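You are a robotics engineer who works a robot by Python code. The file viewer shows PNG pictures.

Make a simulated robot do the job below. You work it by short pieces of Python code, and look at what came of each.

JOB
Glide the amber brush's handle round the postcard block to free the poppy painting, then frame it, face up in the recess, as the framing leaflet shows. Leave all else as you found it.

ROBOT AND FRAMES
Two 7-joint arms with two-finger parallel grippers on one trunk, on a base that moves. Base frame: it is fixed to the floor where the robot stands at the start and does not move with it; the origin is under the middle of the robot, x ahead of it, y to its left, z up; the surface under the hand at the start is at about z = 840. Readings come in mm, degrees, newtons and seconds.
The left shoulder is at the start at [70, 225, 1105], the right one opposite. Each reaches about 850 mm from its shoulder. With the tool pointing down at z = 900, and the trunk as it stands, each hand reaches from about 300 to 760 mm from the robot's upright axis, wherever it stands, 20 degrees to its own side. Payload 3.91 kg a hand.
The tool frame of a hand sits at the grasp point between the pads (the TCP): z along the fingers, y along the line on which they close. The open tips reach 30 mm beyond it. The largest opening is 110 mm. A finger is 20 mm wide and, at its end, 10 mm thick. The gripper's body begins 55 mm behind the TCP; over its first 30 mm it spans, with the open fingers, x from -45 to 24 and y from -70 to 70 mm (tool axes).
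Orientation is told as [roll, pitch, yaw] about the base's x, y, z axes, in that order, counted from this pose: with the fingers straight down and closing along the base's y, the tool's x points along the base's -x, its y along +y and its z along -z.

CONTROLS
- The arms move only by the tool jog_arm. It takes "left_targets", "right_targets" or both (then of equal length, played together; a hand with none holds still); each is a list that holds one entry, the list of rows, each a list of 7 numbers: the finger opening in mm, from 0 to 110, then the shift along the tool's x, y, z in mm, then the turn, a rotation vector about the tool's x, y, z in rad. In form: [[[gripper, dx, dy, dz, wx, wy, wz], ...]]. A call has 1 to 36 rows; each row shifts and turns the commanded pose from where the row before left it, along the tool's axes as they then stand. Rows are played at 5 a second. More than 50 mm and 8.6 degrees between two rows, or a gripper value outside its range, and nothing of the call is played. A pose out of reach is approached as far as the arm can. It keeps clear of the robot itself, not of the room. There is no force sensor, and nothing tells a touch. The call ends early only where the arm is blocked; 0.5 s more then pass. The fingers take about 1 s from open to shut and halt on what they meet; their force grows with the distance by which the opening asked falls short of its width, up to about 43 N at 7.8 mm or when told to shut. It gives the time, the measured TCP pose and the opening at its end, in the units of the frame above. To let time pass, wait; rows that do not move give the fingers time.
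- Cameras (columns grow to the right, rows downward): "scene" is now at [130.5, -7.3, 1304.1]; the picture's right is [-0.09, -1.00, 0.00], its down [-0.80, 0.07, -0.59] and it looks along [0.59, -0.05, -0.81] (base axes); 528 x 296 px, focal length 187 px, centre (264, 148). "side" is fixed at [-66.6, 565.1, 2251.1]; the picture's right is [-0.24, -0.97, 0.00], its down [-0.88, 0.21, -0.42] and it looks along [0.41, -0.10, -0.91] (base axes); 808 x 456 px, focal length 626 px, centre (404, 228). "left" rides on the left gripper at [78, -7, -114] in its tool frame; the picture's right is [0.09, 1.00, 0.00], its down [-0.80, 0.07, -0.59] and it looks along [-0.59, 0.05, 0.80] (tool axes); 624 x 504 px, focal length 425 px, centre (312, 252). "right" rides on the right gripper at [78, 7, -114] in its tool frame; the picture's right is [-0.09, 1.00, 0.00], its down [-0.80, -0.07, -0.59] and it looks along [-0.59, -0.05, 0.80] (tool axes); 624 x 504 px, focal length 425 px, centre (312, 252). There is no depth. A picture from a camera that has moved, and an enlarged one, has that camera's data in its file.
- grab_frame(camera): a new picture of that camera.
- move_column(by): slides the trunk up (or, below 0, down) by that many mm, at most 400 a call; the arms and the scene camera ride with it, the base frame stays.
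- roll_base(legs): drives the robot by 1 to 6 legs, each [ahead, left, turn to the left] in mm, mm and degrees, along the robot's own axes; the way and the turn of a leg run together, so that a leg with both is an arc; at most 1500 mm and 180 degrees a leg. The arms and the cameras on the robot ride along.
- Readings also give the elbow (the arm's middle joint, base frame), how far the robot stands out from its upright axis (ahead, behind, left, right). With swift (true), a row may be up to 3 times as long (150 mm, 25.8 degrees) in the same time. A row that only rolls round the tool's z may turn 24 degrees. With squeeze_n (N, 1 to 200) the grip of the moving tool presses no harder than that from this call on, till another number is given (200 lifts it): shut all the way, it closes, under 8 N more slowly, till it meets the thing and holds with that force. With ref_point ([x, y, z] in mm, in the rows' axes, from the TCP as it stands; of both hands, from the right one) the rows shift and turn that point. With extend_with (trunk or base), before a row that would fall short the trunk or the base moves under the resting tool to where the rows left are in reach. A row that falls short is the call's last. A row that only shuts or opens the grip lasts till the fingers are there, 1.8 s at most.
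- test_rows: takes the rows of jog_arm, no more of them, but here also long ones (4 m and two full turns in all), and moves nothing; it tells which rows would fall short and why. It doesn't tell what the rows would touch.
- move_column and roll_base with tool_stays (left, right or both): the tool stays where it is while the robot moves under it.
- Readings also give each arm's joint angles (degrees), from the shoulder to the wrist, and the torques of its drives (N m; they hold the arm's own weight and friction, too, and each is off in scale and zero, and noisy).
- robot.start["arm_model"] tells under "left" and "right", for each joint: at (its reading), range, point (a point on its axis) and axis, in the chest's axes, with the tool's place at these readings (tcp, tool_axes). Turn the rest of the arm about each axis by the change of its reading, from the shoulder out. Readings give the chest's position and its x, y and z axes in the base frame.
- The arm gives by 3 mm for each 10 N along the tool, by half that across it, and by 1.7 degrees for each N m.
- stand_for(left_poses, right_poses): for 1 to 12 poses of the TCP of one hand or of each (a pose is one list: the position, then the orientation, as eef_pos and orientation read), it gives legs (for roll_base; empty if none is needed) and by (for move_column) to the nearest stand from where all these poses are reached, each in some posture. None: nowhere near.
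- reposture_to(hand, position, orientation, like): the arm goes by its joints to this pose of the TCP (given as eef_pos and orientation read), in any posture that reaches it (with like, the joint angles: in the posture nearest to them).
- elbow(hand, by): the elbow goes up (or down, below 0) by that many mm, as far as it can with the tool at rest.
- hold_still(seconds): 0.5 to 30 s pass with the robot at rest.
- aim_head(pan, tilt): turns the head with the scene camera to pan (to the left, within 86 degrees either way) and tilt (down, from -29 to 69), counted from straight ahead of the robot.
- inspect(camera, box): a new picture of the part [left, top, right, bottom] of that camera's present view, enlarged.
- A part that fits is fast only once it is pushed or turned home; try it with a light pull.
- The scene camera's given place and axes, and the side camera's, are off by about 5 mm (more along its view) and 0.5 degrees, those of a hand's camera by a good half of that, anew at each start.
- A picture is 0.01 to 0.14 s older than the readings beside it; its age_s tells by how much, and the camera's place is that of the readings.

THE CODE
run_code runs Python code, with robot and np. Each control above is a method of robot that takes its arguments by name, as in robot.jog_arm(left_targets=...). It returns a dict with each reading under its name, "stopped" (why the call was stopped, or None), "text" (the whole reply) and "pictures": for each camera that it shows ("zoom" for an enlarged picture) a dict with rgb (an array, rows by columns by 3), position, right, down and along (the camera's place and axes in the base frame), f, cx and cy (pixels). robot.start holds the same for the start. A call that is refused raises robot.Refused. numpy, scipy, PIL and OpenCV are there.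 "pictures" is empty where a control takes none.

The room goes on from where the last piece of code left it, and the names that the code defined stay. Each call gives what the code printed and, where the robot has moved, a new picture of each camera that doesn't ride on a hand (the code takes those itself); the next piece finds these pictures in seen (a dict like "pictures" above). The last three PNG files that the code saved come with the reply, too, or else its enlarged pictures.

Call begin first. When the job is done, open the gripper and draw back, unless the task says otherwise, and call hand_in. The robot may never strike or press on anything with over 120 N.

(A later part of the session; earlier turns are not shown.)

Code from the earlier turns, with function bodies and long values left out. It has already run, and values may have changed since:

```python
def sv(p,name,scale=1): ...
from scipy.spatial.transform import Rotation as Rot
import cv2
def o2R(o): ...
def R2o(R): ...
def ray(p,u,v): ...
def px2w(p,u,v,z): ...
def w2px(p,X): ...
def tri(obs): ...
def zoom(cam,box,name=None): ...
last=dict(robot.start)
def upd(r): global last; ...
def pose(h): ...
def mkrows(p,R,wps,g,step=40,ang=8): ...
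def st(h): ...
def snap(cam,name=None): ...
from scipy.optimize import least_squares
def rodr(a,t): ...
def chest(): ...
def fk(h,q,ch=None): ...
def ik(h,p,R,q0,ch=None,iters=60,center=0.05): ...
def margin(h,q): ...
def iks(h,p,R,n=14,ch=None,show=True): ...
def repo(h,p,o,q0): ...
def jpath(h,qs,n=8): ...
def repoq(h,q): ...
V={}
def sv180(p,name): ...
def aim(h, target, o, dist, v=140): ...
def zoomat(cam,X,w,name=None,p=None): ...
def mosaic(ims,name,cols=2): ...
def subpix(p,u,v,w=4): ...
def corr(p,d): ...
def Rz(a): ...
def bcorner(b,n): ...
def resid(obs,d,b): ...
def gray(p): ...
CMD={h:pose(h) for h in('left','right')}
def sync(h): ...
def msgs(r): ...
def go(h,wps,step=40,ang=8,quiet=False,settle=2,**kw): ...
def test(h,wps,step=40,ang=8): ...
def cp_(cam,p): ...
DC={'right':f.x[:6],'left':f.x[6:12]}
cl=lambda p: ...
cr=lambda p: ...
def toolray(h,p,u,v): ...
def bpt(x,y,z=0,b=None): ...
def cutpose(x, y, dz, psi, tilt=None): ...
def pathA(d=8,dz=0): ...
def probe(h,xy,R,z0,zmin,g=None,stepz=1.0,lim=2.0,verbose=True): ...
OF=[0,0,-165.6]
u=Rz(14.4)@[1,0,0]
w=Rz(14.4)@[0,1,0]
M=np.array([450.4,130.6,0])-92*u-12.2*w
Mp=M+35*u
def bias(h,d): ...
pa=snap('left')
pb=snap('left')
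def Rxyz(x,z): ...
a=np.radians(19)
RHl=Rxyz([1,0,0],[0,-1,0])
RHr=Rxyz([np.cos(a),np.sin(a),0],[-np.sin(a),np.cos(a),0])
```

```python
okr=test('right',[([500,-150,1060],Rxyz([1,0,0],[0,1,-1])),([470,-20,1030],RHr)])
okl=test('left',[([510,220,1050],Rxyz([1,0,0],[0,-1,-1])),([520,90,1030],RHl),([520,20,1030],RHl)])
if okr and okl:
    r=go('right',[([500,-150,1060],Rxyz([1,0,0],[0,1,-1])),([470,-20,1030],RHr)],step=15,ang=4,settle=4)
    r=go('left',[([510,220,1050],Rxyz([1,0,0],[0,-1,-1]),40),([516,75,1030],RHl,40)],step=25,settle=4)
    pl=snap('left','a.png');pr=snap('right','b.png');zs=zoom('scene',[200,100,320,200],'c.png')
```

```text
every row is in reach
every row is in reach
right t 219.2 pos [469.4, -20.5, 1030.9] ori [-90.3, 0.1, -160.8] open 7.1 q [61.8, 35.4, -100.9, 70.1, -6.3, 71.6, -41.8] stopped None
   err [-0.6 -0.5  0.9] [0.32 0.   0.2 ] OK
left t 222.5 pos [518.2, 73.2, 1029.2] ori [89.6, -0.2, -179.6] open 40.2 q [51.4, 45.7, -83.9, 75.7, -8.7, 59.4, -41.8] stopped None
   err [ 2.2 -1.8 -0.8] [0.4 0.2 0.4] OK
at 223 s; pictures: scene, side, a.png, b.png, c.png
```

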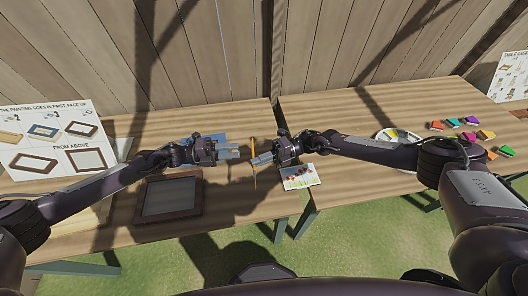

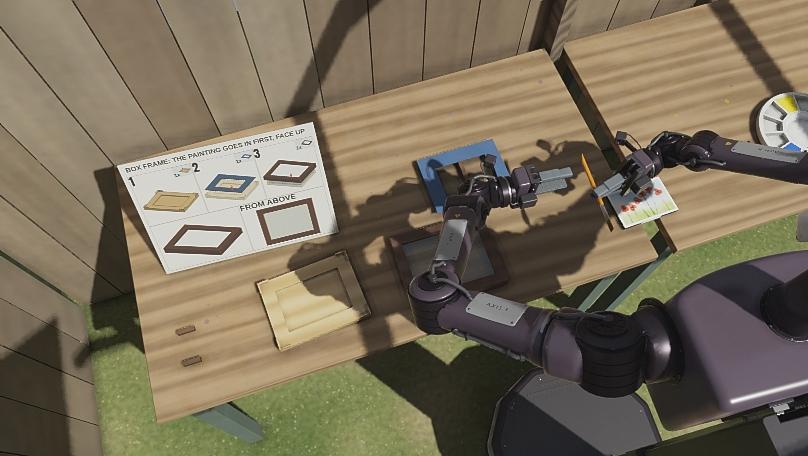

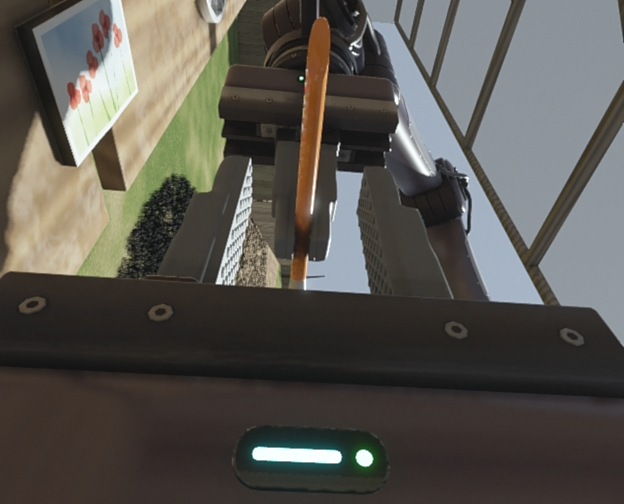

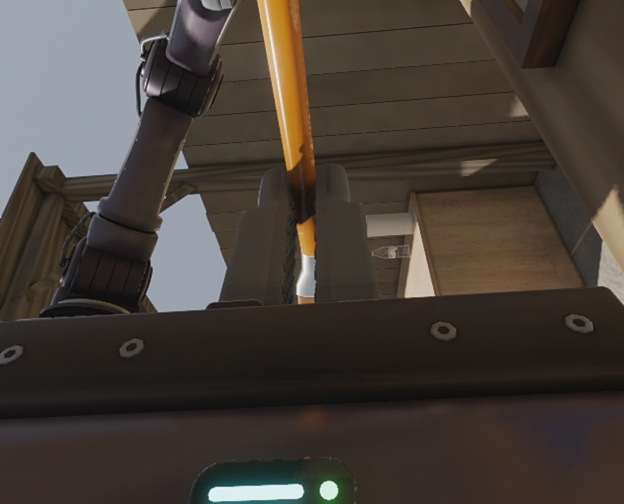

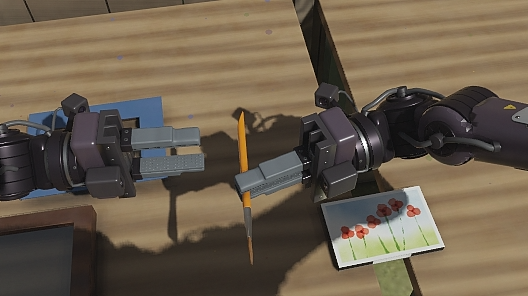

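```python
zs=zoom('scene',[220,130,308,195],'a.png');zd=zoom('side',[520,140,655,240],'b.png');zt=zoom('left',[265,5,369,89],'c.png')
print(zs['f'],zd['f'])
```

```text
852.3 2856.5
at 223 s; pictures: a.png, b.png, c.png
```

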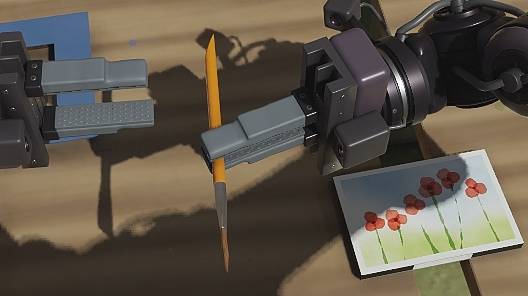

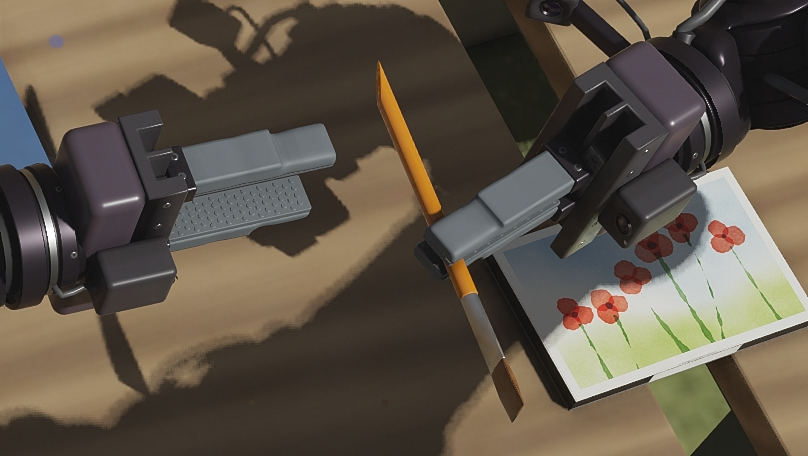

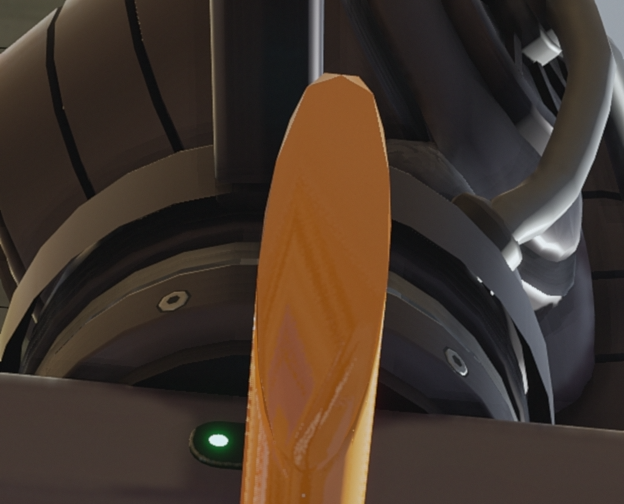

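```python
P,R=pose('left');Pr,Rr=pose('right')
tip_s=px2w(zs,213,33,1030.9);fer_s=px2w(zs,220,182,1030.9);hair_s=px2w(zs,227,272,1030.9);print(tip_s,fer_s,hair_s,np.linalg.norm(tip_s-fer_s))
c1=px2w(zs,153,99,1009.2);c2=px2w(zs,155,126,1009.2);print('finger corners seen',c1,c2,'model',P+R@[10,-20,30],P+R@[-10,-20,30],P+R@[10,20,30],P+R@[-10,20,30])
tip_d=px2w(zd,379,61,1030.9);fer_d=px2w(zd,469,294,1030.9);print(tip_d,fer_d,px2w(zd,300,176,1009.2),px2w(zd,311,212,1009.2))
for zt_ in (72,76,80):
    o,d=toolray('left',zt,341,73);X=o+d*(zt_-o[2])/d[2];print('tip tool',X,'world',P+R@X)
for uv in ((313,120),(305,200),(298,280)):
    o,d=toolray('left',pl,*uv);X=o+d*(72-o[2])/d[2];print('axis tool',X)
print('model from right',Pr+Rr@[0,0,21.4],Pr+Rr@(np.array([0,0,21.4])+105*np.array([np.cos(a),0,-np.sin(a)])))
```

```text
[ 564.23   -6.26 1030.9 ] [ 429.49   -3.54 1030.9 ] [ 362.36   -3.98 1030.9 ] 134.76801175373006
finger corners seen [ 520.17   43.89 1009.2 ] [ 494.9    42.75 1009.2 ] model [ 528.34   43.41 1008.96] [ 508.34   43.27 1009.03] [ 528.48   43.13 1048.96] [ 508.48   42.99 1049.02]
[ 565.26   -4.56 1030.9 ] [ 432.5    -0.66 1030.9 ] [ 523.     46.88 1009.2 ] [ 502.49   48.52 1009.2 ]
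tip tool [50.69  1.45 72.  ] world [ 569.39    1.55 1029.97]
tip tool [50.18  1.56 76.  ] world [ 568.91   -2.46 1030.05]
tip tool [49.68  1.67 80.  ] world [ 568.44   -6.46 1030.14]
axis tool [ 9.96  1.54 72.  ]
axis tool [-30.96   1.07  72.  ]
axis tool [-83.71   1.04  72.  ]
model from right [ 462.16   -2.69 1029.41] [ 567.16   -2.32 1029.41]
at 223 s; pictures: none, as the robot has not moved
```

```python
P0,R0_=CMD['left'];P1=P0+[2.8,-55.4,0]
r=go('left',[(P1,R0_,40,10)],settle=4)
pl=snap('left','a.png');zd=zoom('side',[520,140,655,240],'b.png')
for uv in ((313,120),(305,200)):
    o,d=toolray('left',pl,*uv);X=o+d*(20.5-o[2])/d[2];print('axis tool',uv,X)
```

```text
left t 224.6 pos [520.7, 18.6, 1028.5] ori [89.6, -0.2, -179.6] open 40.2 q [51.3, 39.6, -83.7, 75.3, -8.5, 53.7, -41.7] stopped None
   err [ 1.9 -1.  -1.5] [0.4 0.2 0.4] OK
axis tool (313, 120) [27.33 -0.6  20.5 ]
axis tool (305, 200) [-2.27 -0.93 20.5 ]
at 225 s; pictures: scene, side, a.png, b.png
```

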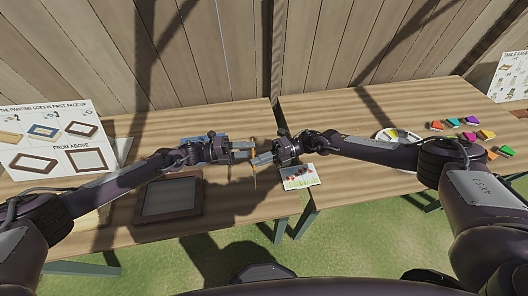

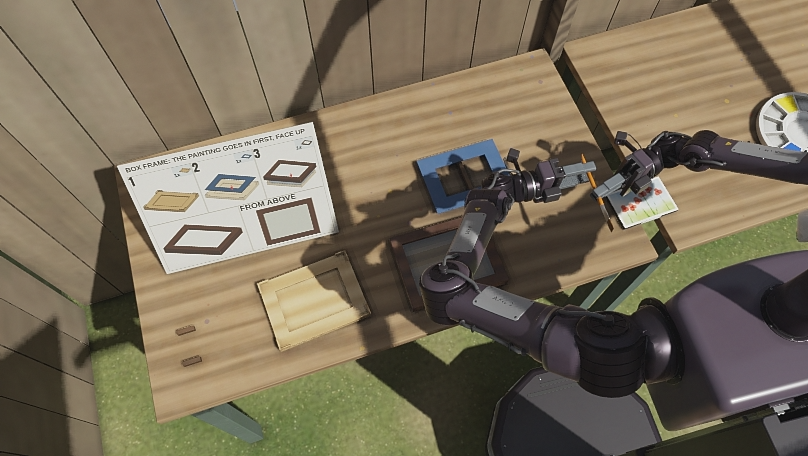

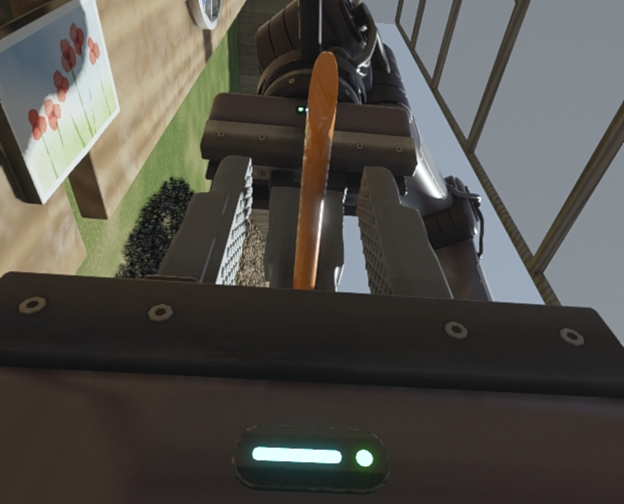

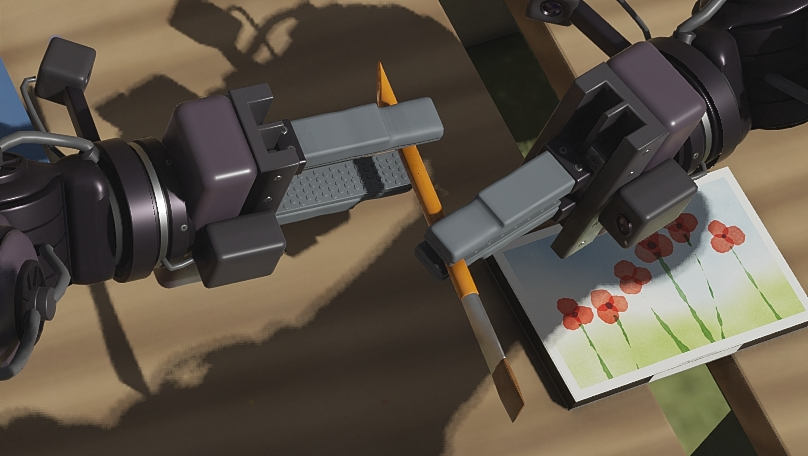

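```python
P1=P1+[0,0,2.3]
r=go('left',[(P1,R0_,40)],settle=3);pa=snap('left')
r=go('left',[(P1,R0_,16)],settle=4,quiet=True)
r=go('left',[(P1,R0_,0)],settle=5,squeeze_n=200);pb=snap('left')
if 5<last['left_opening']<9:
    Pr,Rr=CMD['right']
    r=go('right',[(Pr,Rr,45)],settle=5,quiet=True)
    r=go('right',[(Pr-70*Rr[:,2],Rr,45,14)],settle=3)
pc=snap('left');mosaic([x['rgb'][:300,200:420] for x in (pa,pb,pc)],'a.png',3)
zd=zoom('side',[520,140,655,240],'b.png');st('left')
```

```text
left t 225.5 pos [520.3, 18.1, 1030.6] ori [89.6, -0.2, -179.6] open 40.2 q [51.4, 39.8, -83.6, 75.6, -8.6, 53.6, -41.5] stopped None
   err [ 1.5 -1.5 -1.7] [0.4 0.2 0.4] OK
left t 229.1 pos [518.9, 18.7, 1030.7] ori [89.6, 0.2, -179.7] open 7.1 q [51.4, 39.9, -83.6, 75.9, -8.5, 53.5, -41.8] stopped None
   err [ 0.1 -0.9 -1.6] [ 0.4 -0.2  0.3] OK
right t 233.2 pos [493.1, -86.6, 1030.5] ori [-90.3, 0.1, -160.8] open 45.2 q [64.4, 39.1, -102.0, 65.1, -7.6, 80.6, -42.2] stopped None
   err [ 0.31 -0.41  0.5 ] [0.32 0.   0.2 ] OK
left t 233.2 pos [519.2, 18.6, 1030.7] ori [89.6, 0.2, -179.7] open 7.1 q [51.4, 39.9, -83.6, 75.8, -8.5, 53.5, -41.8] stopped None
at 233 s; pictures: scene, side, a.png, b.png
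```

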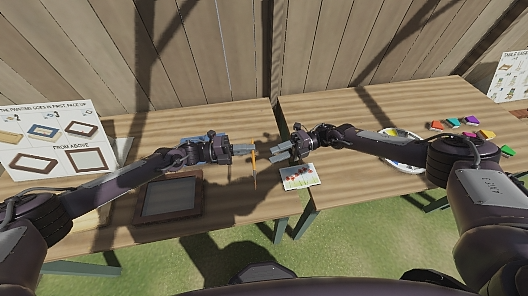

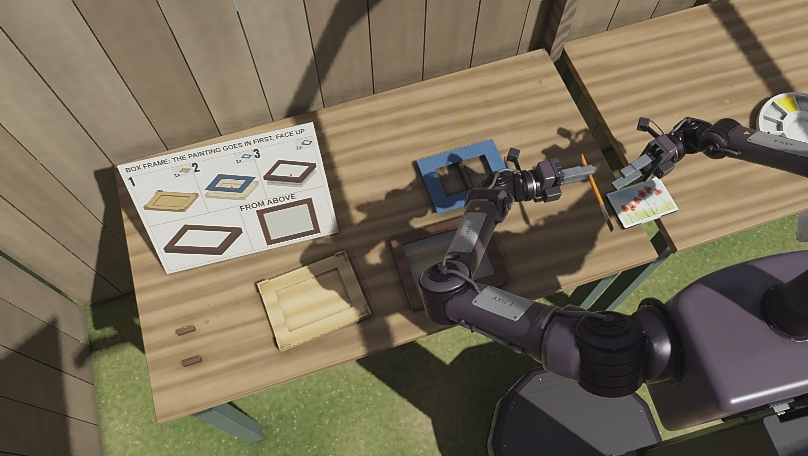

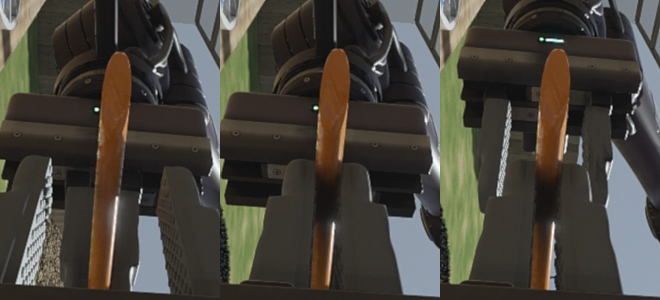

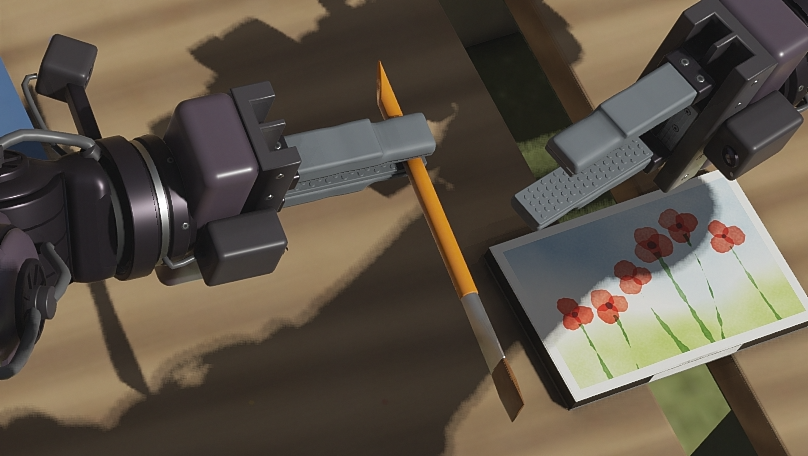

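```python
def tippx(p=None):
    p=p or snap('left');im=p['rgb'].astype(float)[10:150,280:350]
    m=(im[...,0]>2.2*im[...,2])&(im[...,0]>1.35*im[...,1])&(im[...,0]>40)
    rows=np.where(m.sum(1)>=5)[0]
    if len(rows)==0: return None
    v=rows[0];return (round(280+np.where(m[v+3])[0].mean(),1) if m[v+3].any() else None,int(10+v),int(m.sum()))
print(tippx())
r=go('right',[([490,-190,1030],Rxyz([1,0,0],[0,1,-1]),110),([480,-190,1000],[0,0,100],110)],step=25,settle=2)
r=go('left',[([510,90,1040],Rxyz([1,0,0],[0,-1,-1]),0)],step=12,ang=4,settle=3,quiet=True);print(tippx(),last['left_opening'])
r=go('left',[([500,130,1040],[0,0,-180],0)],step=12,ang=4,settle=3);print(tippx(),last['left_opening'])
upd(robot.hold_still(seconds=3));print(tippx())
pl=snap('left','a.png');V['bk2']=snap('right','b.png')
```

```text
(np.float64(318.0), 50, 2357)
right t 237.6 pos [480.2, -191.0, 1000.0] ori [0.1, -0.3, 100.2] open 109.4 q [96.1, 39.3, -116.0, 97.7, -67.1, 1.7, 47.5] stopped None
   err [ 0.2 -1.   0. ] [0.28 0.15 0.2 ] OK
(np.float64(317.0), 51, 2262) 7.1
left t 243.8 pos [502.3, 129.0, 1038.5] ori [-0.4, 0.1, -179.9] open 7.1 q [98.5, 29.0, -110.7, 92.6, -73.3, 6.2, -26.7] stopped None
   err [ 2.3 -1.  -1.5] [ 0.4 -0.1  0.1] OK
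(np.float64(316.6), 67, 1127) 7.1
(np.float64(314.9), 87, 976)
at 247 s; pictures: scene, side, a.png, b.png
```

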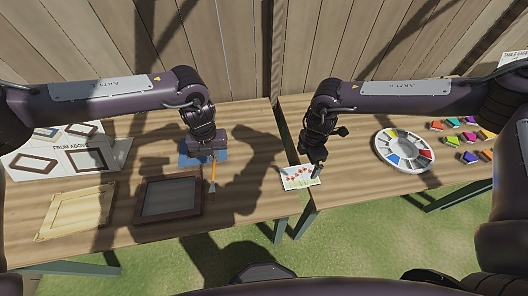

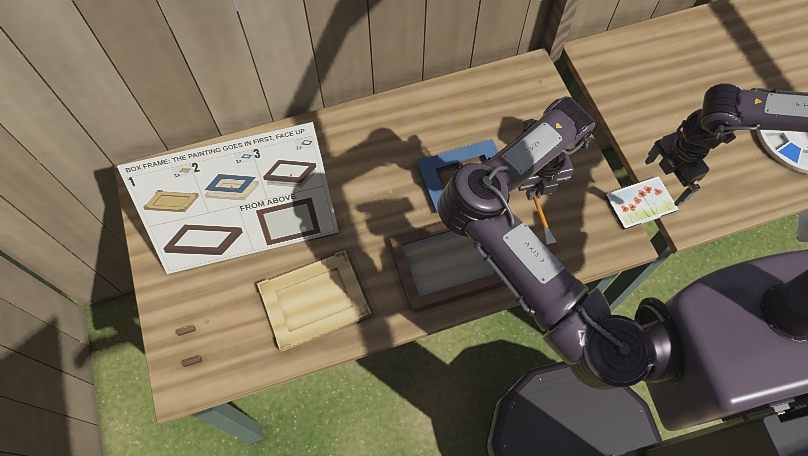

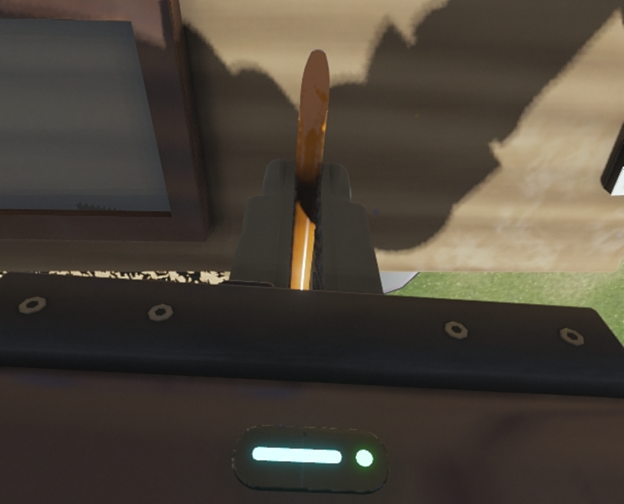

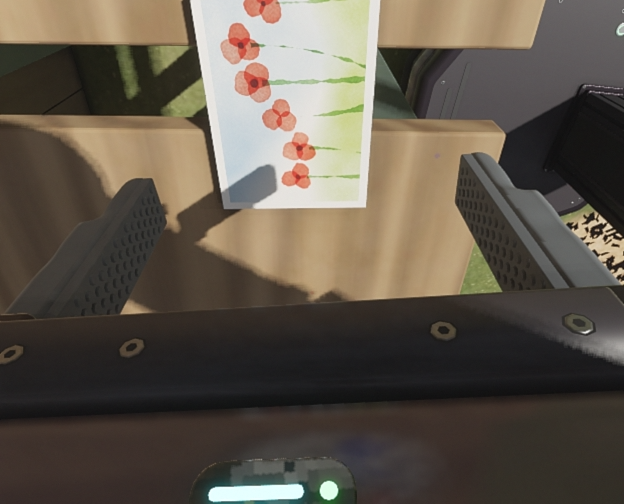

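```python
q=cr(V['bk2']);a1=px2w(q,222,208,852.2);a2=px2w(q,366,207,852.2);a3=px2w(q,192,0,852.2);a4=px2w(q,380,0,852.2);print(a1,a2,a3,a4)
ang=np.mean([np.degrees(np.arctan2(-(a1-a3)[0],(a1-a3)[1])),np.degrees(np.arctan2(-(a2-a4)[0],(a2-a4)[1]))]);print(ang,np.linalg.norm(a1-a2))
c=(a1+a2)/2-Rz(ang)@[0,75,0];BL=np.array([c[0],c[1],852.2,ang,100,150,12.4]);print(BL)
OH=[0,-50,90+ang];ph=bpt(0,-75.5);ph[2]=870
if test('right',[(ph+[0,-10,60],OH),(ph,OH)]):
    r=go('right',[(ph+[0,-10,70],OH,110,30),(ph+[0,0,20],OH,110,15)],settle=4)
    p=snap('right','a.png');q=cr(p)
    for n in('NR','FR','NL','FL'): print(n,w2px(q,bcorner(BL,n)))
    zoomat('right',pose('left')[0]+[-40,0,-20],208,'b.png')
```

```text
[ 533.94 -106.86  852.2 ] [ 433.36 -118.22  852.2 ] [ 546.13 -232.93  852.2 ] [ 447.74 -242.7   852.2 ]
6.05752160656683 101.22107431076829
[ 491.56 -187.12  852.2     6.06  100.    150.     12.4 ]
every row is in reach
right t 250.5 pos [499.6, -262.0, 890.7] ori [-0.2, -50.5, 96.3] open 109.4 q [69.1, 47.3, -112.5, 59.3, -35.4, 54.5, 18.6] stopped None
   err [0.07 0.2  0.7 ] [ 0.51 -0.07  0.09] OK
NR [457.87 104.62]
FR [143.37 128.89]
NL [393.29 196.63]
FL [244.06 206.52]
at 251 s; pictures: scene, side, a.png, b.png
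```

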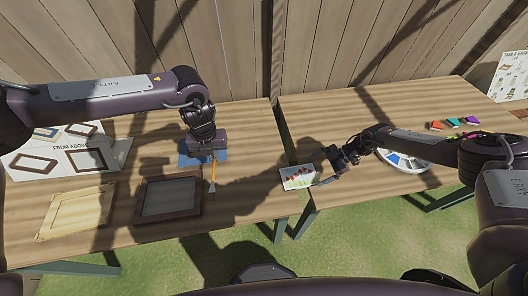

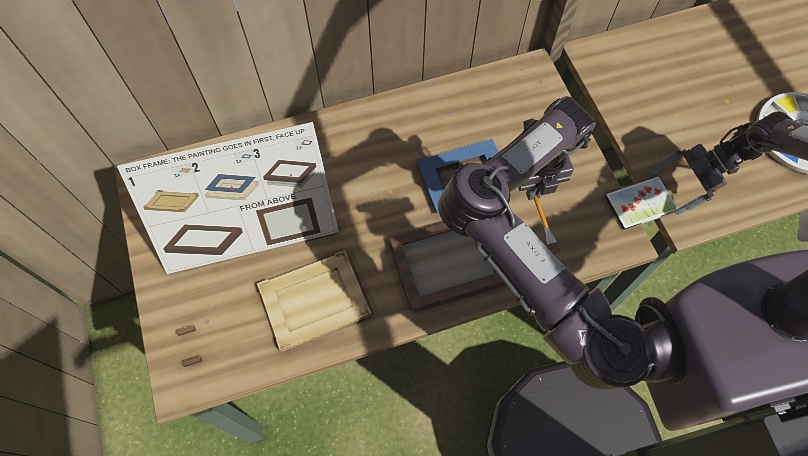

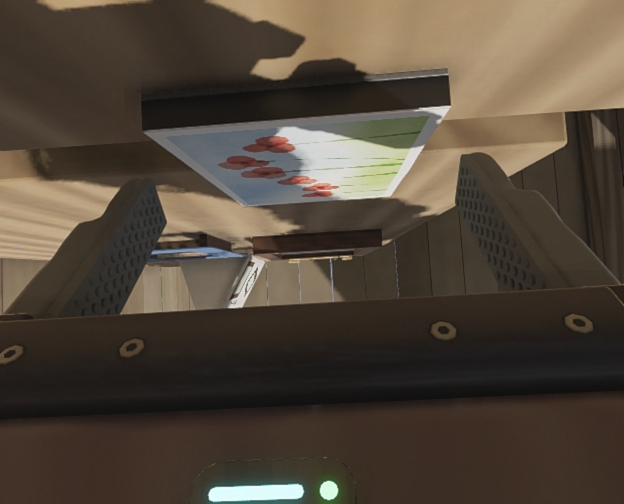

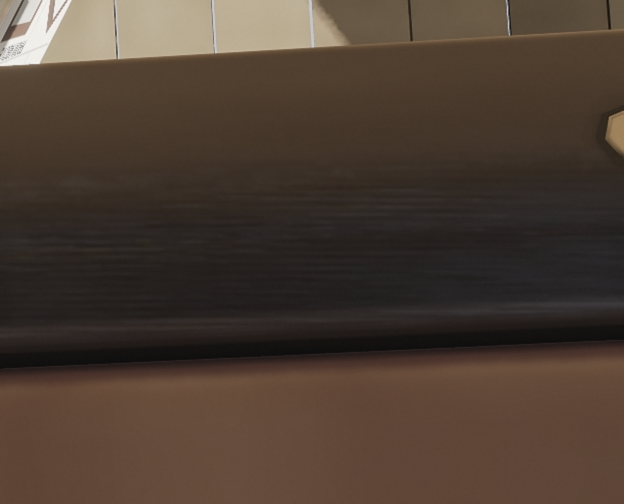

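```python
ph=ph+[1.0,0,0]
r=go('right',[(ph,OH,110,6)],settle=3)
r=go('right',[(ph,OH,96.5)],settle=6)
pa=snap('right')
BLt=np.array([481.3,-20,852.2,2.0,100,150,12.4]);OH=[0,-50,92];ph2=bpt(0,-75.5,b=BLt);ph2[2]=870
if 98<last['right_opening']<101:
    r=go('right',[(ph+Rz(6)@[0,30,0],[0,-50,95.5],96.5,6),(ph2,OH,96.5,10)],settle=4)
pb=snap('right');mosaic([pa['rgb'],pb['rgb']],'a.png');print(last['left_opening'])
```

```text
right t 252.0 pos [502.2, -262.3, 870.9] ori [-0.2, -50.5, 96.3] open 109.4 q [66.4, 44.1, -112.7, 54.0, -33.7, 56.2, 18.2] stopped None
   err [ 1.67 -0.1   0.9 ] [ 0.51 -0.07  0.09] OK
right t 254.0 pos [502.0, -262.1, 870.7] ori [0.0, -50.4, 96.4] open 99.6 q [66.3, 43.9, -112.8, 53.8, -33.7, 56.5, 18.2] stopped None
   err [1.47 0.1  0.7 ] [0.4  0.04 0.34] OK
right t 258.8 pos [485.2, -94.5, 869.7] ori [0.2, -50.5, 92.3] open 99.6 q [59.7, 40.0, -100.8, 72.4, -28.7, 31.4, 32.3] stopped None
   err [ 1.27  0.95 -0.3 ] [0.49 0.15 0.45] OK
7.1
at 259 s; pictures: scene, side, a.png
```

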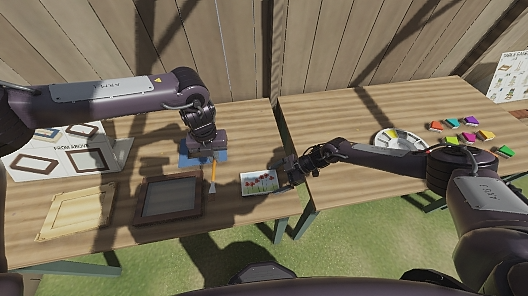

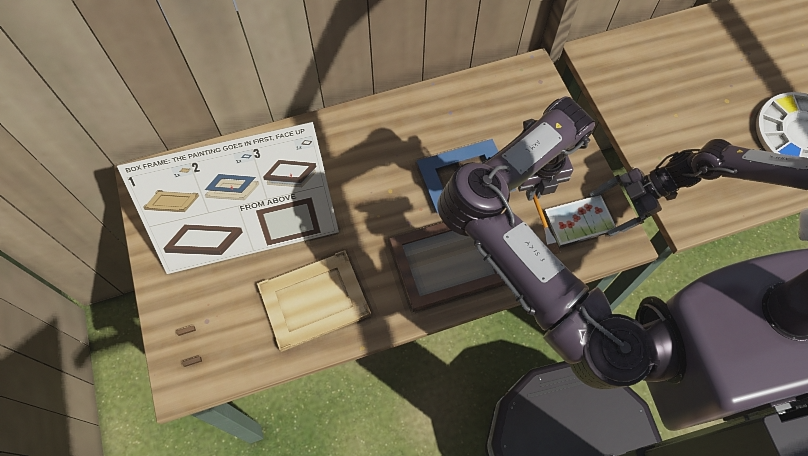

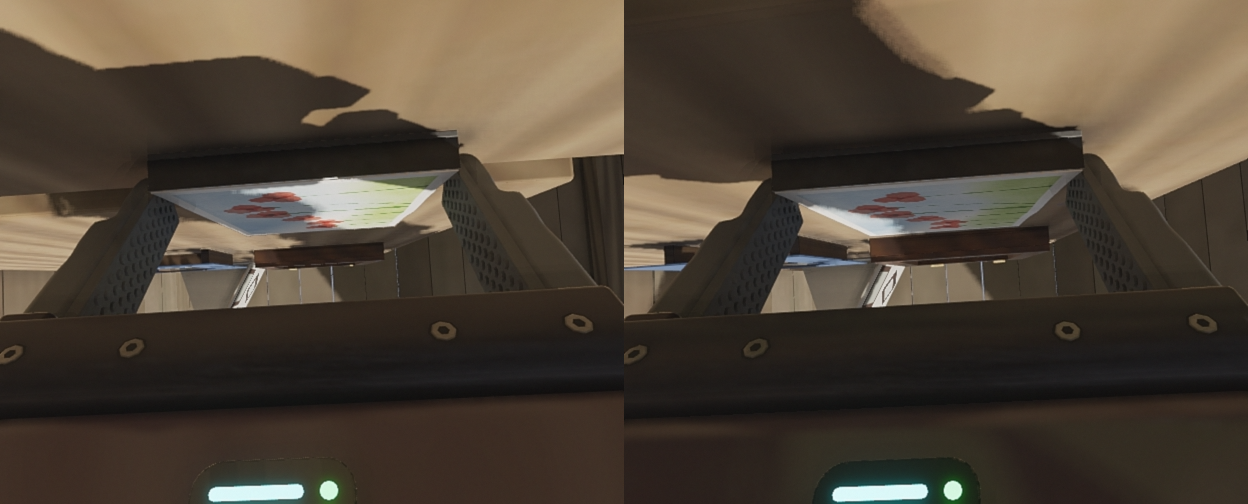

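```python
r=go('right',[(ph2+[0,0,-1.0],OH,96.5)],settle=3)
BL=BLt.copy();BL[0]+=1.2;BL[1]+=0.5;BL[3]=2.3
zt=zoom('left',[265,15,369,99],'c.png')
o,d=toolray('left',pl,318,50);TIP=o+d*(25-o[2])/d[2];print(TIP)
P,R=cutpose(-66,0,25,-180)
r=go('left',[([400,20,1030],R,0,15)],ang=4,settle=2,quiet=True);pa=snap('left');print(last['left_opening'])
r=go('left',[(P+[0,0,40],R,0,12)],settle=3)
pl=snap('left','a.png');pr=snap('right','b.png')
```

```text
right t 259.7 pos [484.3, -95.9, 871.0] ori [0.1, -50.5, 92.4] open 99.6 q [59.6, 39.9, -100.9, 72.1, -28.6, 31.5, 32.2] stopped None
   err [ 0.37 -0.45  2.  ] [0.5  0.08 0.48] OK
[47.23 -0.6  25.  ]
7.1
left t 265.3 pos [375.0, -25.3, 945.3] ori [-0.3, -7.1, -177.8] open 7.1 q [87.9, 4.9, -115.6, 92.1, -64.6, 3.8, -0.8] stopped None
   err [ 2.22 -0.79 -2.47] [ 0.29  0.11 -0.14] OK
at 265 s; pictures: scene, side, c.png, a.png, b.png
```

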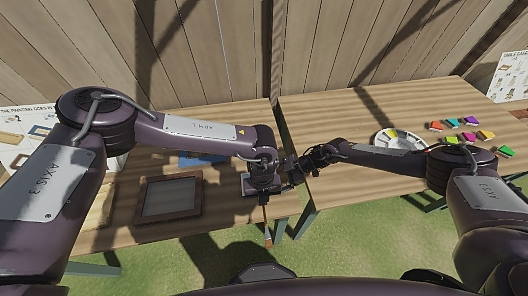

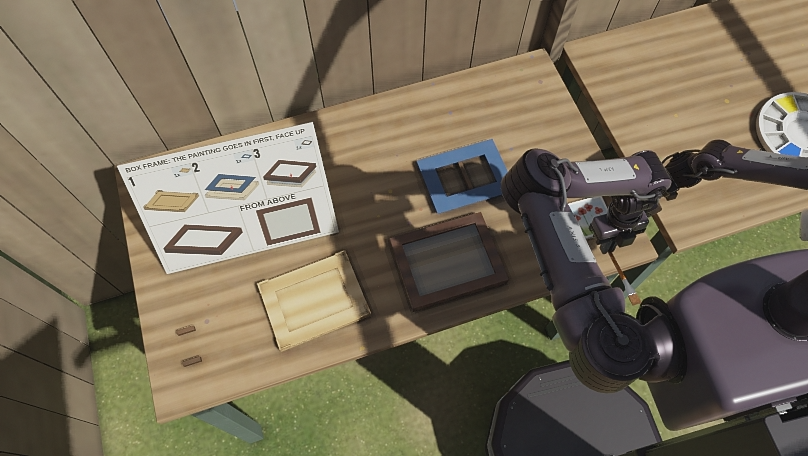

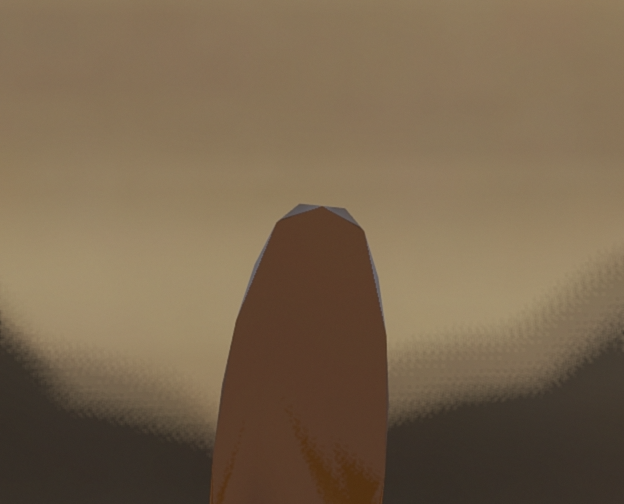

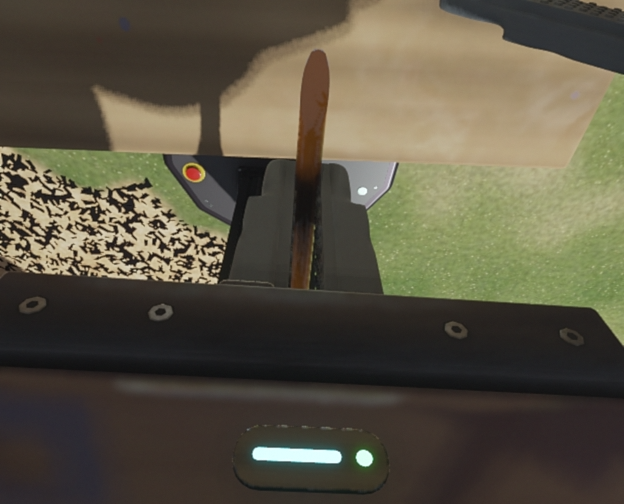

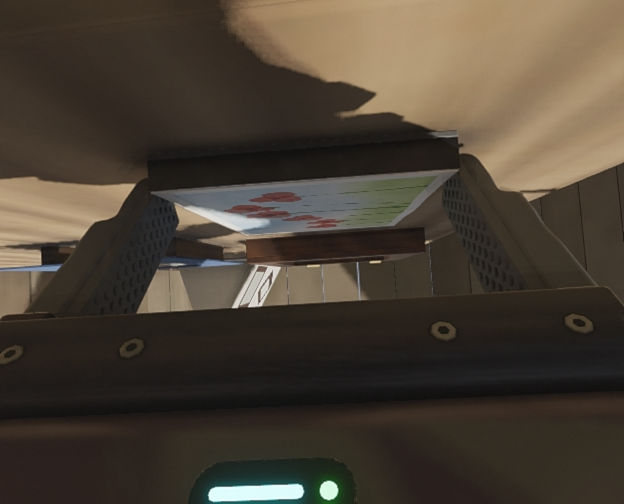

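```python
bias('left',[1.8,-0.9,-1.8])
P,R=cutpose(-57,0,8,-180)
r=go('left',[(P+[0,0,15],R,0,12),(P,R,0,5)],settle=4)
pl=snap('left','a.png');pr=snap('right')
zl=zoom('left',[214,0,422,168],'b.png')
zr=zoom('right',[370,160,474,244],'c.png')
```

```text
left t 267.6 pos [382.5, -23.3, 890.2] ori [-0.3, -7.1, -177.8] open 7.1 q [81.8, 2.3, -119.8, 83.5, -60.1, 1.9, -5.7] stopped None
   err [ 0.73  0.85 -0.57] [ 0.29  0.11 -0.14] OK
at 268 s; pictures: scene, side, a.png, b.png, c.png
```

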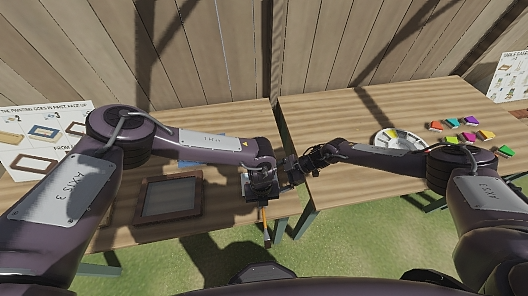

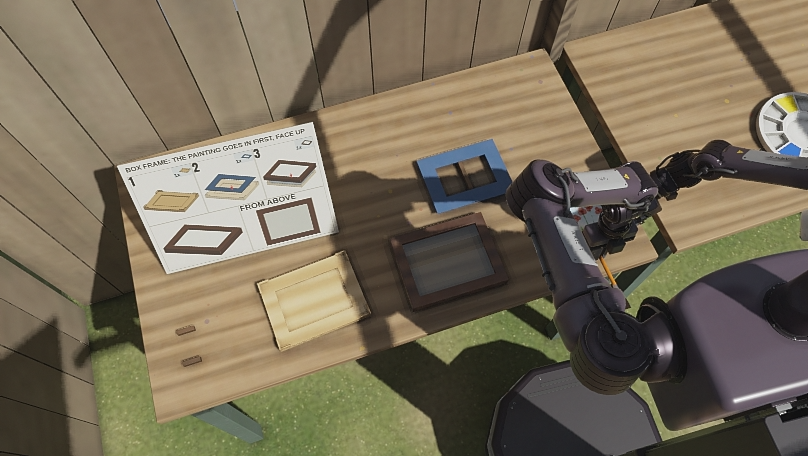

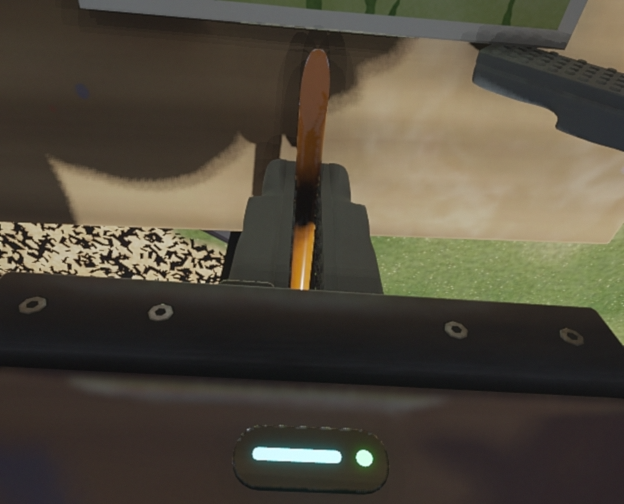

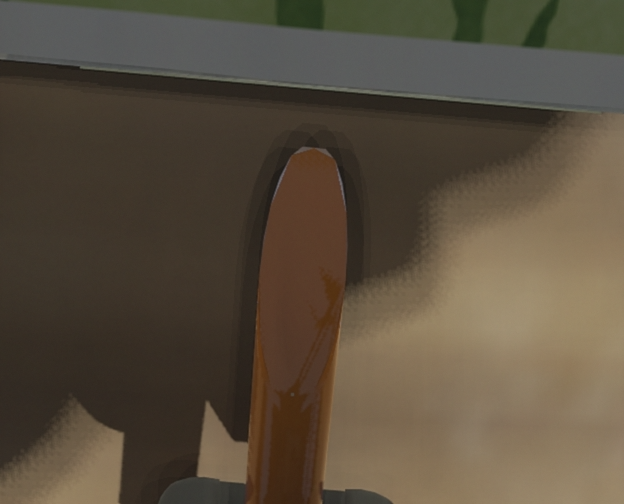

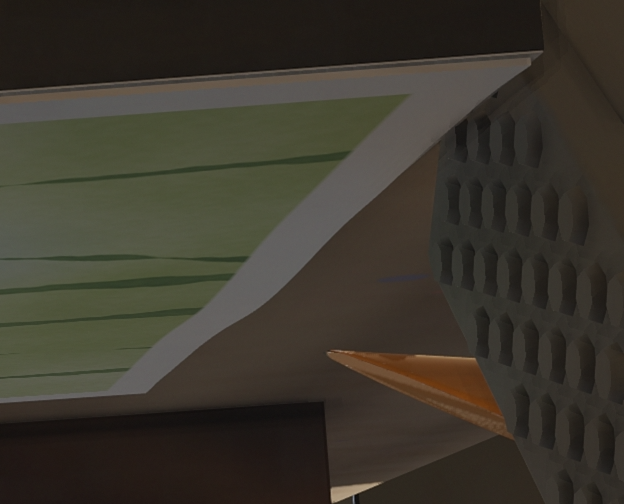

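```python
zr1=zoom('right',[135,135,239,219],'a.png');zr2=zoom('right',[190,180,294,264],'b.png');zr3=zoom('right',[385,110,489,194],'c.png')
```

```text
at 268 s; pictures: a.png, b.png, c.png
```

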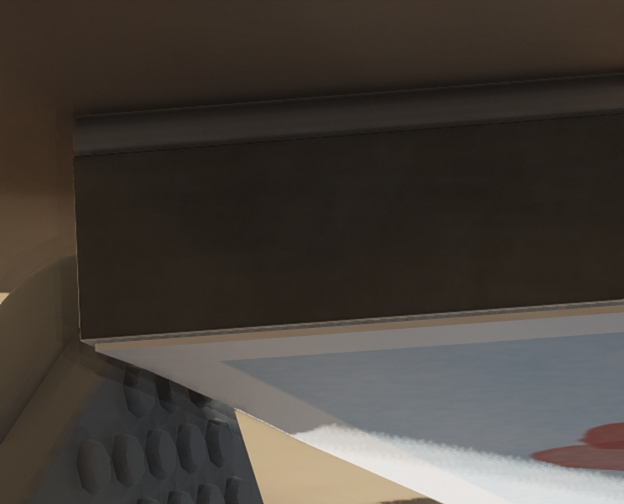

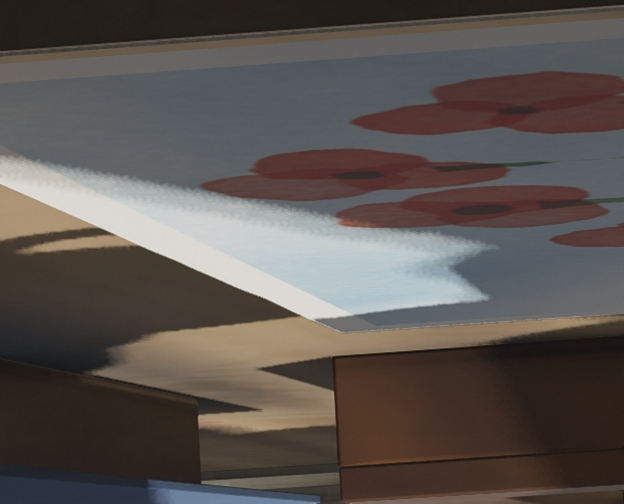

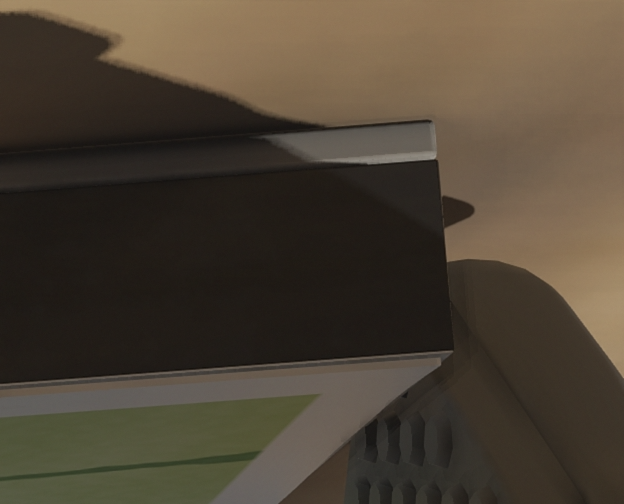

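```python
def camM(p):
    M=np.array([p['right'],p['down'],p['along']],float).T;U,_,Vt=np.linalg.svd(M);return U@Vt
def pnp(cam,obs,b0,free=(0,1,2,3,4,5),extra=None):
    # block pose x=[x,y,z,yaw,rx,ry] in world, given corrected camera
    def mk(v):
        x=np.array(b0,float);x[list(free)]=v[:len(free)];return x
    def res(v):
        x=mk(v);Rb=Rot.from_euler('zxy',x[3:6],degrees=True).as_matrix();out=[]
        for p,Xb,u,v_ in obs:
            q=corr(p,DC[cam]);X=x[:3]+Rb@np.array(Xb,float);out+=list((w2px(q,X)-[u,v_])*np.linalg.norm(X-q['position'])/p['f'])
        return out
    f=least_squares(res,np.array(b0,float)[list(free)]);return mk(f.x),f.fun
def inblock(cam,p,x):
    q=corr(p,DC[cam]);Rb=Rot.from_euler('zxy',x[3:6],degrees=True).as_matrix();o=dict(q)
    o['position']=Rb.T@(q['position']-x[:3])
    for k in('right','down','along'): o[k]=Rb.T@q[k]
    return o
obs=[(zr1,(50,-75,0),80,339),(zr1,(50,-75,-12.4),75,116),(zr3,(-50,-75,0),453,351),(zr3,(-50,-75,-12.4),434,120),(zr2,(49.3,74.3,.55),340,333),(zr,(-49.3,74.3,.55),148,393),(zr1,(49.3,-74.3,.55),96,352),(zr,(-49.3,-74.3,.55),531,67)]
xr,res=pnp('right',obs,list(BL[:4])+[0,0]);print(xr,res)
RB_=inblock('right',zr,xr);RCAM={k:RB_[k] for k in('position','right','down','along')};print(RCAM)
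def rb(p): o=dict(p);o.update(RCAM);return o
obsl=[(pl,(-50,75,0),*subpix(pl,80,8)),(pl,(-50,-75,0),*subpix(pl,565,48))]
xl,res=pnp('left',obsl,list(BL[:4])+[0,0],free=(0,1,2,3));print(xl,res)
print('tip',tri([(rb(zr),327,353),(inblock('left',zl,xl),314,148)]))
P,R=pose('left');Rb=Rz(BL[3]);print('model tip',Rb.T@(P+R@TIP-BL[:3]))
o,d=ray(rb(zr),272,298);print('bulge',o+d*(-49.3-o[0])/d[0])
o,d=ray(rb(zr),475,358);print('underside',o+d*(0-o[1])/d[1])
o,d=ray(rb(zr),335,350);print('underside',o+d*(0-o[1])/d[1])
```

```text
[481.05 -20.11 850.8    2.3   -0.29  -0.15] [-0.01  0.08 -0.25 -0.06  0.13  0.07  0.12 -0.09  0.33 -0.04 -0.33  0.06  0.14 -0.01 -0.13 -0.01]
{'position': array([  -9.28, -208.39,   30.55]), 'right': array([-1.  ,  0.06,  0.06]), 'down': array([0.06, 0.05, 1.  ]), 'along': array([ 0.05,  1.  , -0.06])}
[480.7  -20.9  851.26   2.78   0.     0.  ] [-0. -0.  0. -0.]
tip (array([-54.12,   2.37,   5.85]), [0.01, 0.01])
model tip [-56.29   0.87   7.36]
bulge [-49.3   -1.22   1.51]
underside [-65.35   0.     7.35]
underside [-54.26   0.     5.93]
at 268 s; pictures: none, as the robot has not moved
```

```python
o,d=toolray('left',zl,314,148);TIP=o+d*(25-o[2])/d[2];print(TIP)
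P,R=CMD['left'];tipw=P+R@TIP
BL=np.array([0,0,0,2.5,100,150,12.4]);BL[:3]=tipw-Rz(2.5)@[-54.12,2.37,5.85];print(BL)
def gocut(pts,step=3,ang=3,**kw):
    # straight tip segments, finely sampled
    global CUR
    wps=[];a=np.array(CUR,float)
    for b in pts:
        b=np.array(b,float);n=max(1,int(np.ceil(max(np.linalg.norm((b-a)[:3])/step,abs(b[3]-a[3])/ang)-1e-6)))
        wps+=[cutpose(*(a+(b-a)*k/n)) for k in range(1,n+1)];a=b
    r=go('left',wps,step=45,**kw)
    if r['ok']: CUR=tuple(a)
    return r
CUR=(-54.12,2.37,5.85,-180)
def tipzoom(X=None,w=104):
    X=np.array(CUR[:3]) if X is None else X
    full=dict(RCAM,f=424.55,cx=312,cy=252);u,v=w2px(full,X)
    u0=int(round(u-52));v0=int(round(v-42));p=rb(zoom('right',[u0,v0,u0+104,v0+84]));return p,w2px(p,X)
def crop(p,uv,h=110,w=150,mark=True,gain=1.8):
    im=np.clip(p['rgb'].astype(float)*gain,0,255).astype(np.uint8);u,v=int(round(uv[0])),int(round(uv[1]))
    c=np.ascontiguousarray(im[max(v-h,0):v+h,max(u-w,0):u+w])
    if mark:
        cv2.line(c,(w-10,h),(w-4,h),(0,255,255),1);cv2.line(c,(w+4,h),(w+10,h),(0,255,255),1);cv2.line(c,(w,h-10),(w,h-4),(0,255,255),1);cv2.line(c,(w,h+4),(w,h+10),(0,255,255),1)
    return c
DRY=[(-42,0,6,-180),(-42,55,6,-185),(-42,67,6,-225),(-25,67,6,-262),(28,67,6,-270),(42,67,6,-312),(42,50,6,-335),(42,20,6,-335),(42,-10,6,-335)]
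dry=[];ims=[]
for w_ in DRY:
    r=gocut([w_],step=6,ang=5,settle=2,quiet=True)
    if not r['ok']: break
    p,uv=tipzoom();P,R=pose('left');m=Rz(BL[3]).T@(P+R@TIP-BL[:3]);dry.append((w_,p,uv,m,snap('left')));ims.append(crop(p,uv));print(w_,'read',m,'uv',uv,last['left_joint angles'])
mosaic(ims,'a.png',3);mosaic([cv2.resize(d_[4]['rgb'][:200],(416,133)) for d_ in dry],'b.png',3)
```

```text
[48.25 -0.38 25.  ]
[480.74 -21.98 854.23   2.5  100.   150.    12.4 ]
(-42, 0, 6, -180) read [-40.99   0.52   5.88] uv [314.79 253.17] [81.8, 1.5, -119.7, 80.8, -60.4, 3.3, -6.8]
(-42, 55, 6, -185) read [-41.01  56.41   4.97] uv [312.8  249.37] [84.2, 10.5, -122.4, 88.9, -58.4, 1.7, -14.0]
(-42, 67, 6, -225) read [-42.44  66.68   4.59] uv [311.6  254.62] [89.1, 10.0, -130.2, 91.0, -55.5, 2.6, -51.8]
(-25, 67, 6, -262) read [-24.9   66.61   5.47] uv [309.25 253.09] [88.6, 10.3, -129.0, 85.1, -58.1, 1.2, -93.7]
(28, 67, 6, -270) read [28.55 68.34  4.47] uv [314.36 249.26] [87.7, 6.9, -129.6, 72.1, -57.8, 6.6, -109.0]
(42, 67, 6, -312) read [42.78 67.93  6.84] uv [313.43 251.65] [88.3, 3.4, -132.5, 65.1, -53.3, 8.6, -152.0]
(42, 50, 6, -335) read [41.63 49.83  5.76] uv [312.17 250.98] [89.5, -2.1, -137.8, 62.1, -47.0, 12.8, -170.4]
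(42, 20, 6, -335) read [42.55 20.57  5.96] uv [311.85 254.12] [87.9, -7.0, -137.5, 57.1, -48.4, 14.6, -169.4]
(42, -10, 6, -335) read [42.65 -9.27  4.46] uv [309.89 249.3 ] [86.0, -12.2, -137.9, 50.8, -49.7, 17.2, -169.0]
at 285 s; pictures: scene, side, a.png, b.png
```

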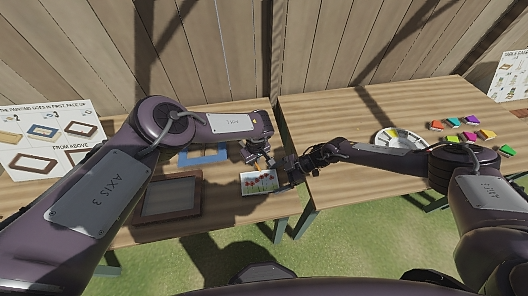

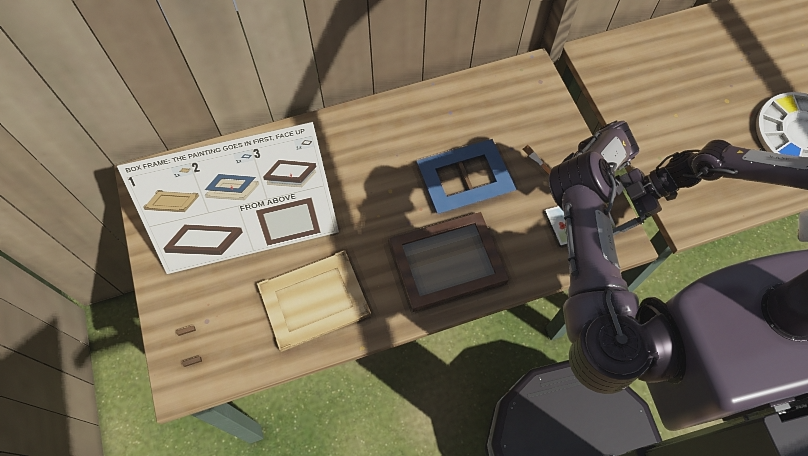

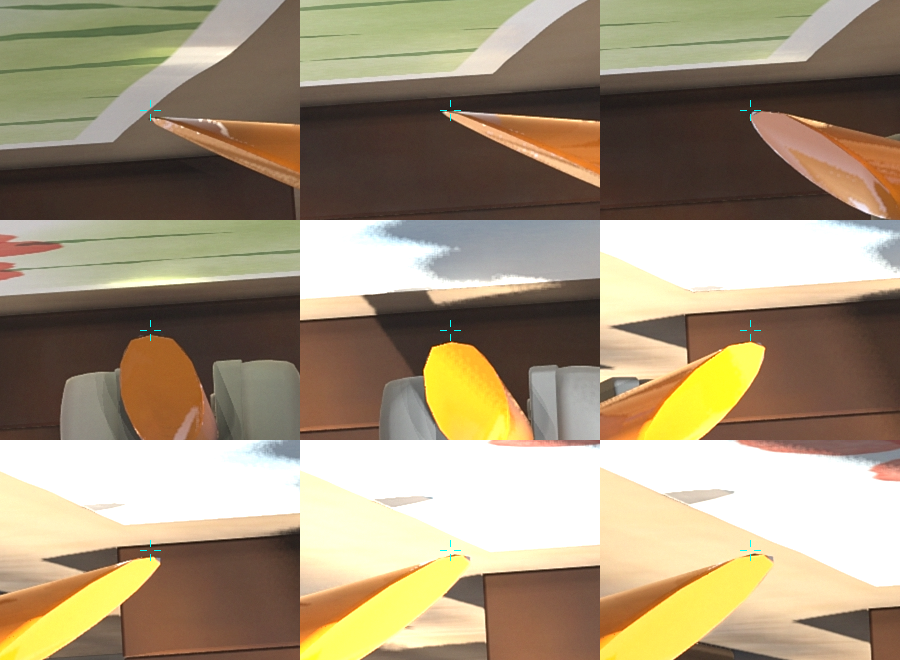

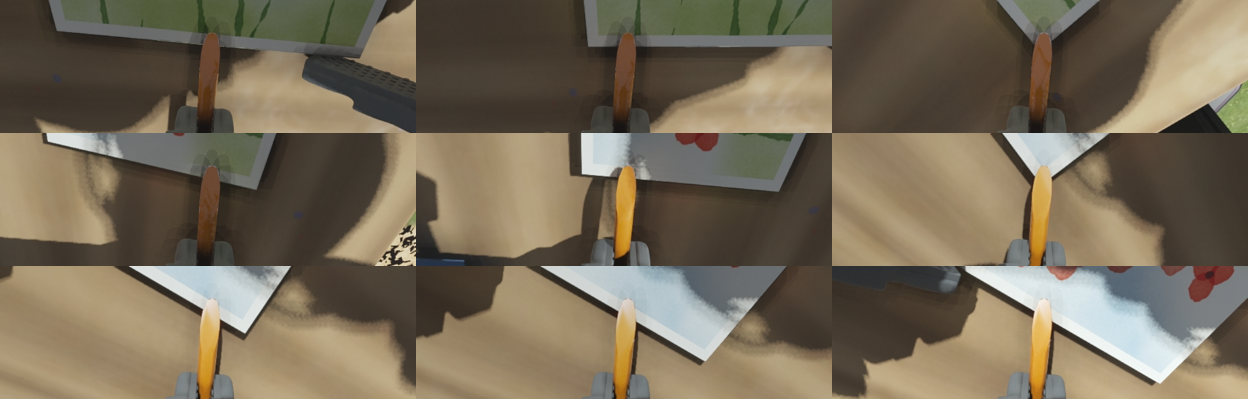

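```python
r=gocut([(42,-10,14,-335),(30,60,14,-290),(-42,55,14,-215),(-56,0,12,-180)],step=12,ang=7,settle=1,quiet=True)
r=gocut([(-56,0,3,-180),(-55,0,0.5,-180),(-53,0,0.5,-180)],step=2,settle=4)
p,uv=tipzoom();sv(p,'a.png');print(uv);zl=zoom('left',[262,8,366,92],'b.png')
```

```text
left t 292.6 pos [384.6, -25.2, 884.6] ori [-0.1, -7.2, -177.4] open 7.1 q [70.4, 6.4, -104.6, 79.5, -71.7, -9.5, -14.3] stopped None
   err [ 1.6   1.42 -0.82] [0.09 0.2  0.09] OK
[314.26 254.81]
at 293 s; pictures: scene, side, a.png, b.png
```

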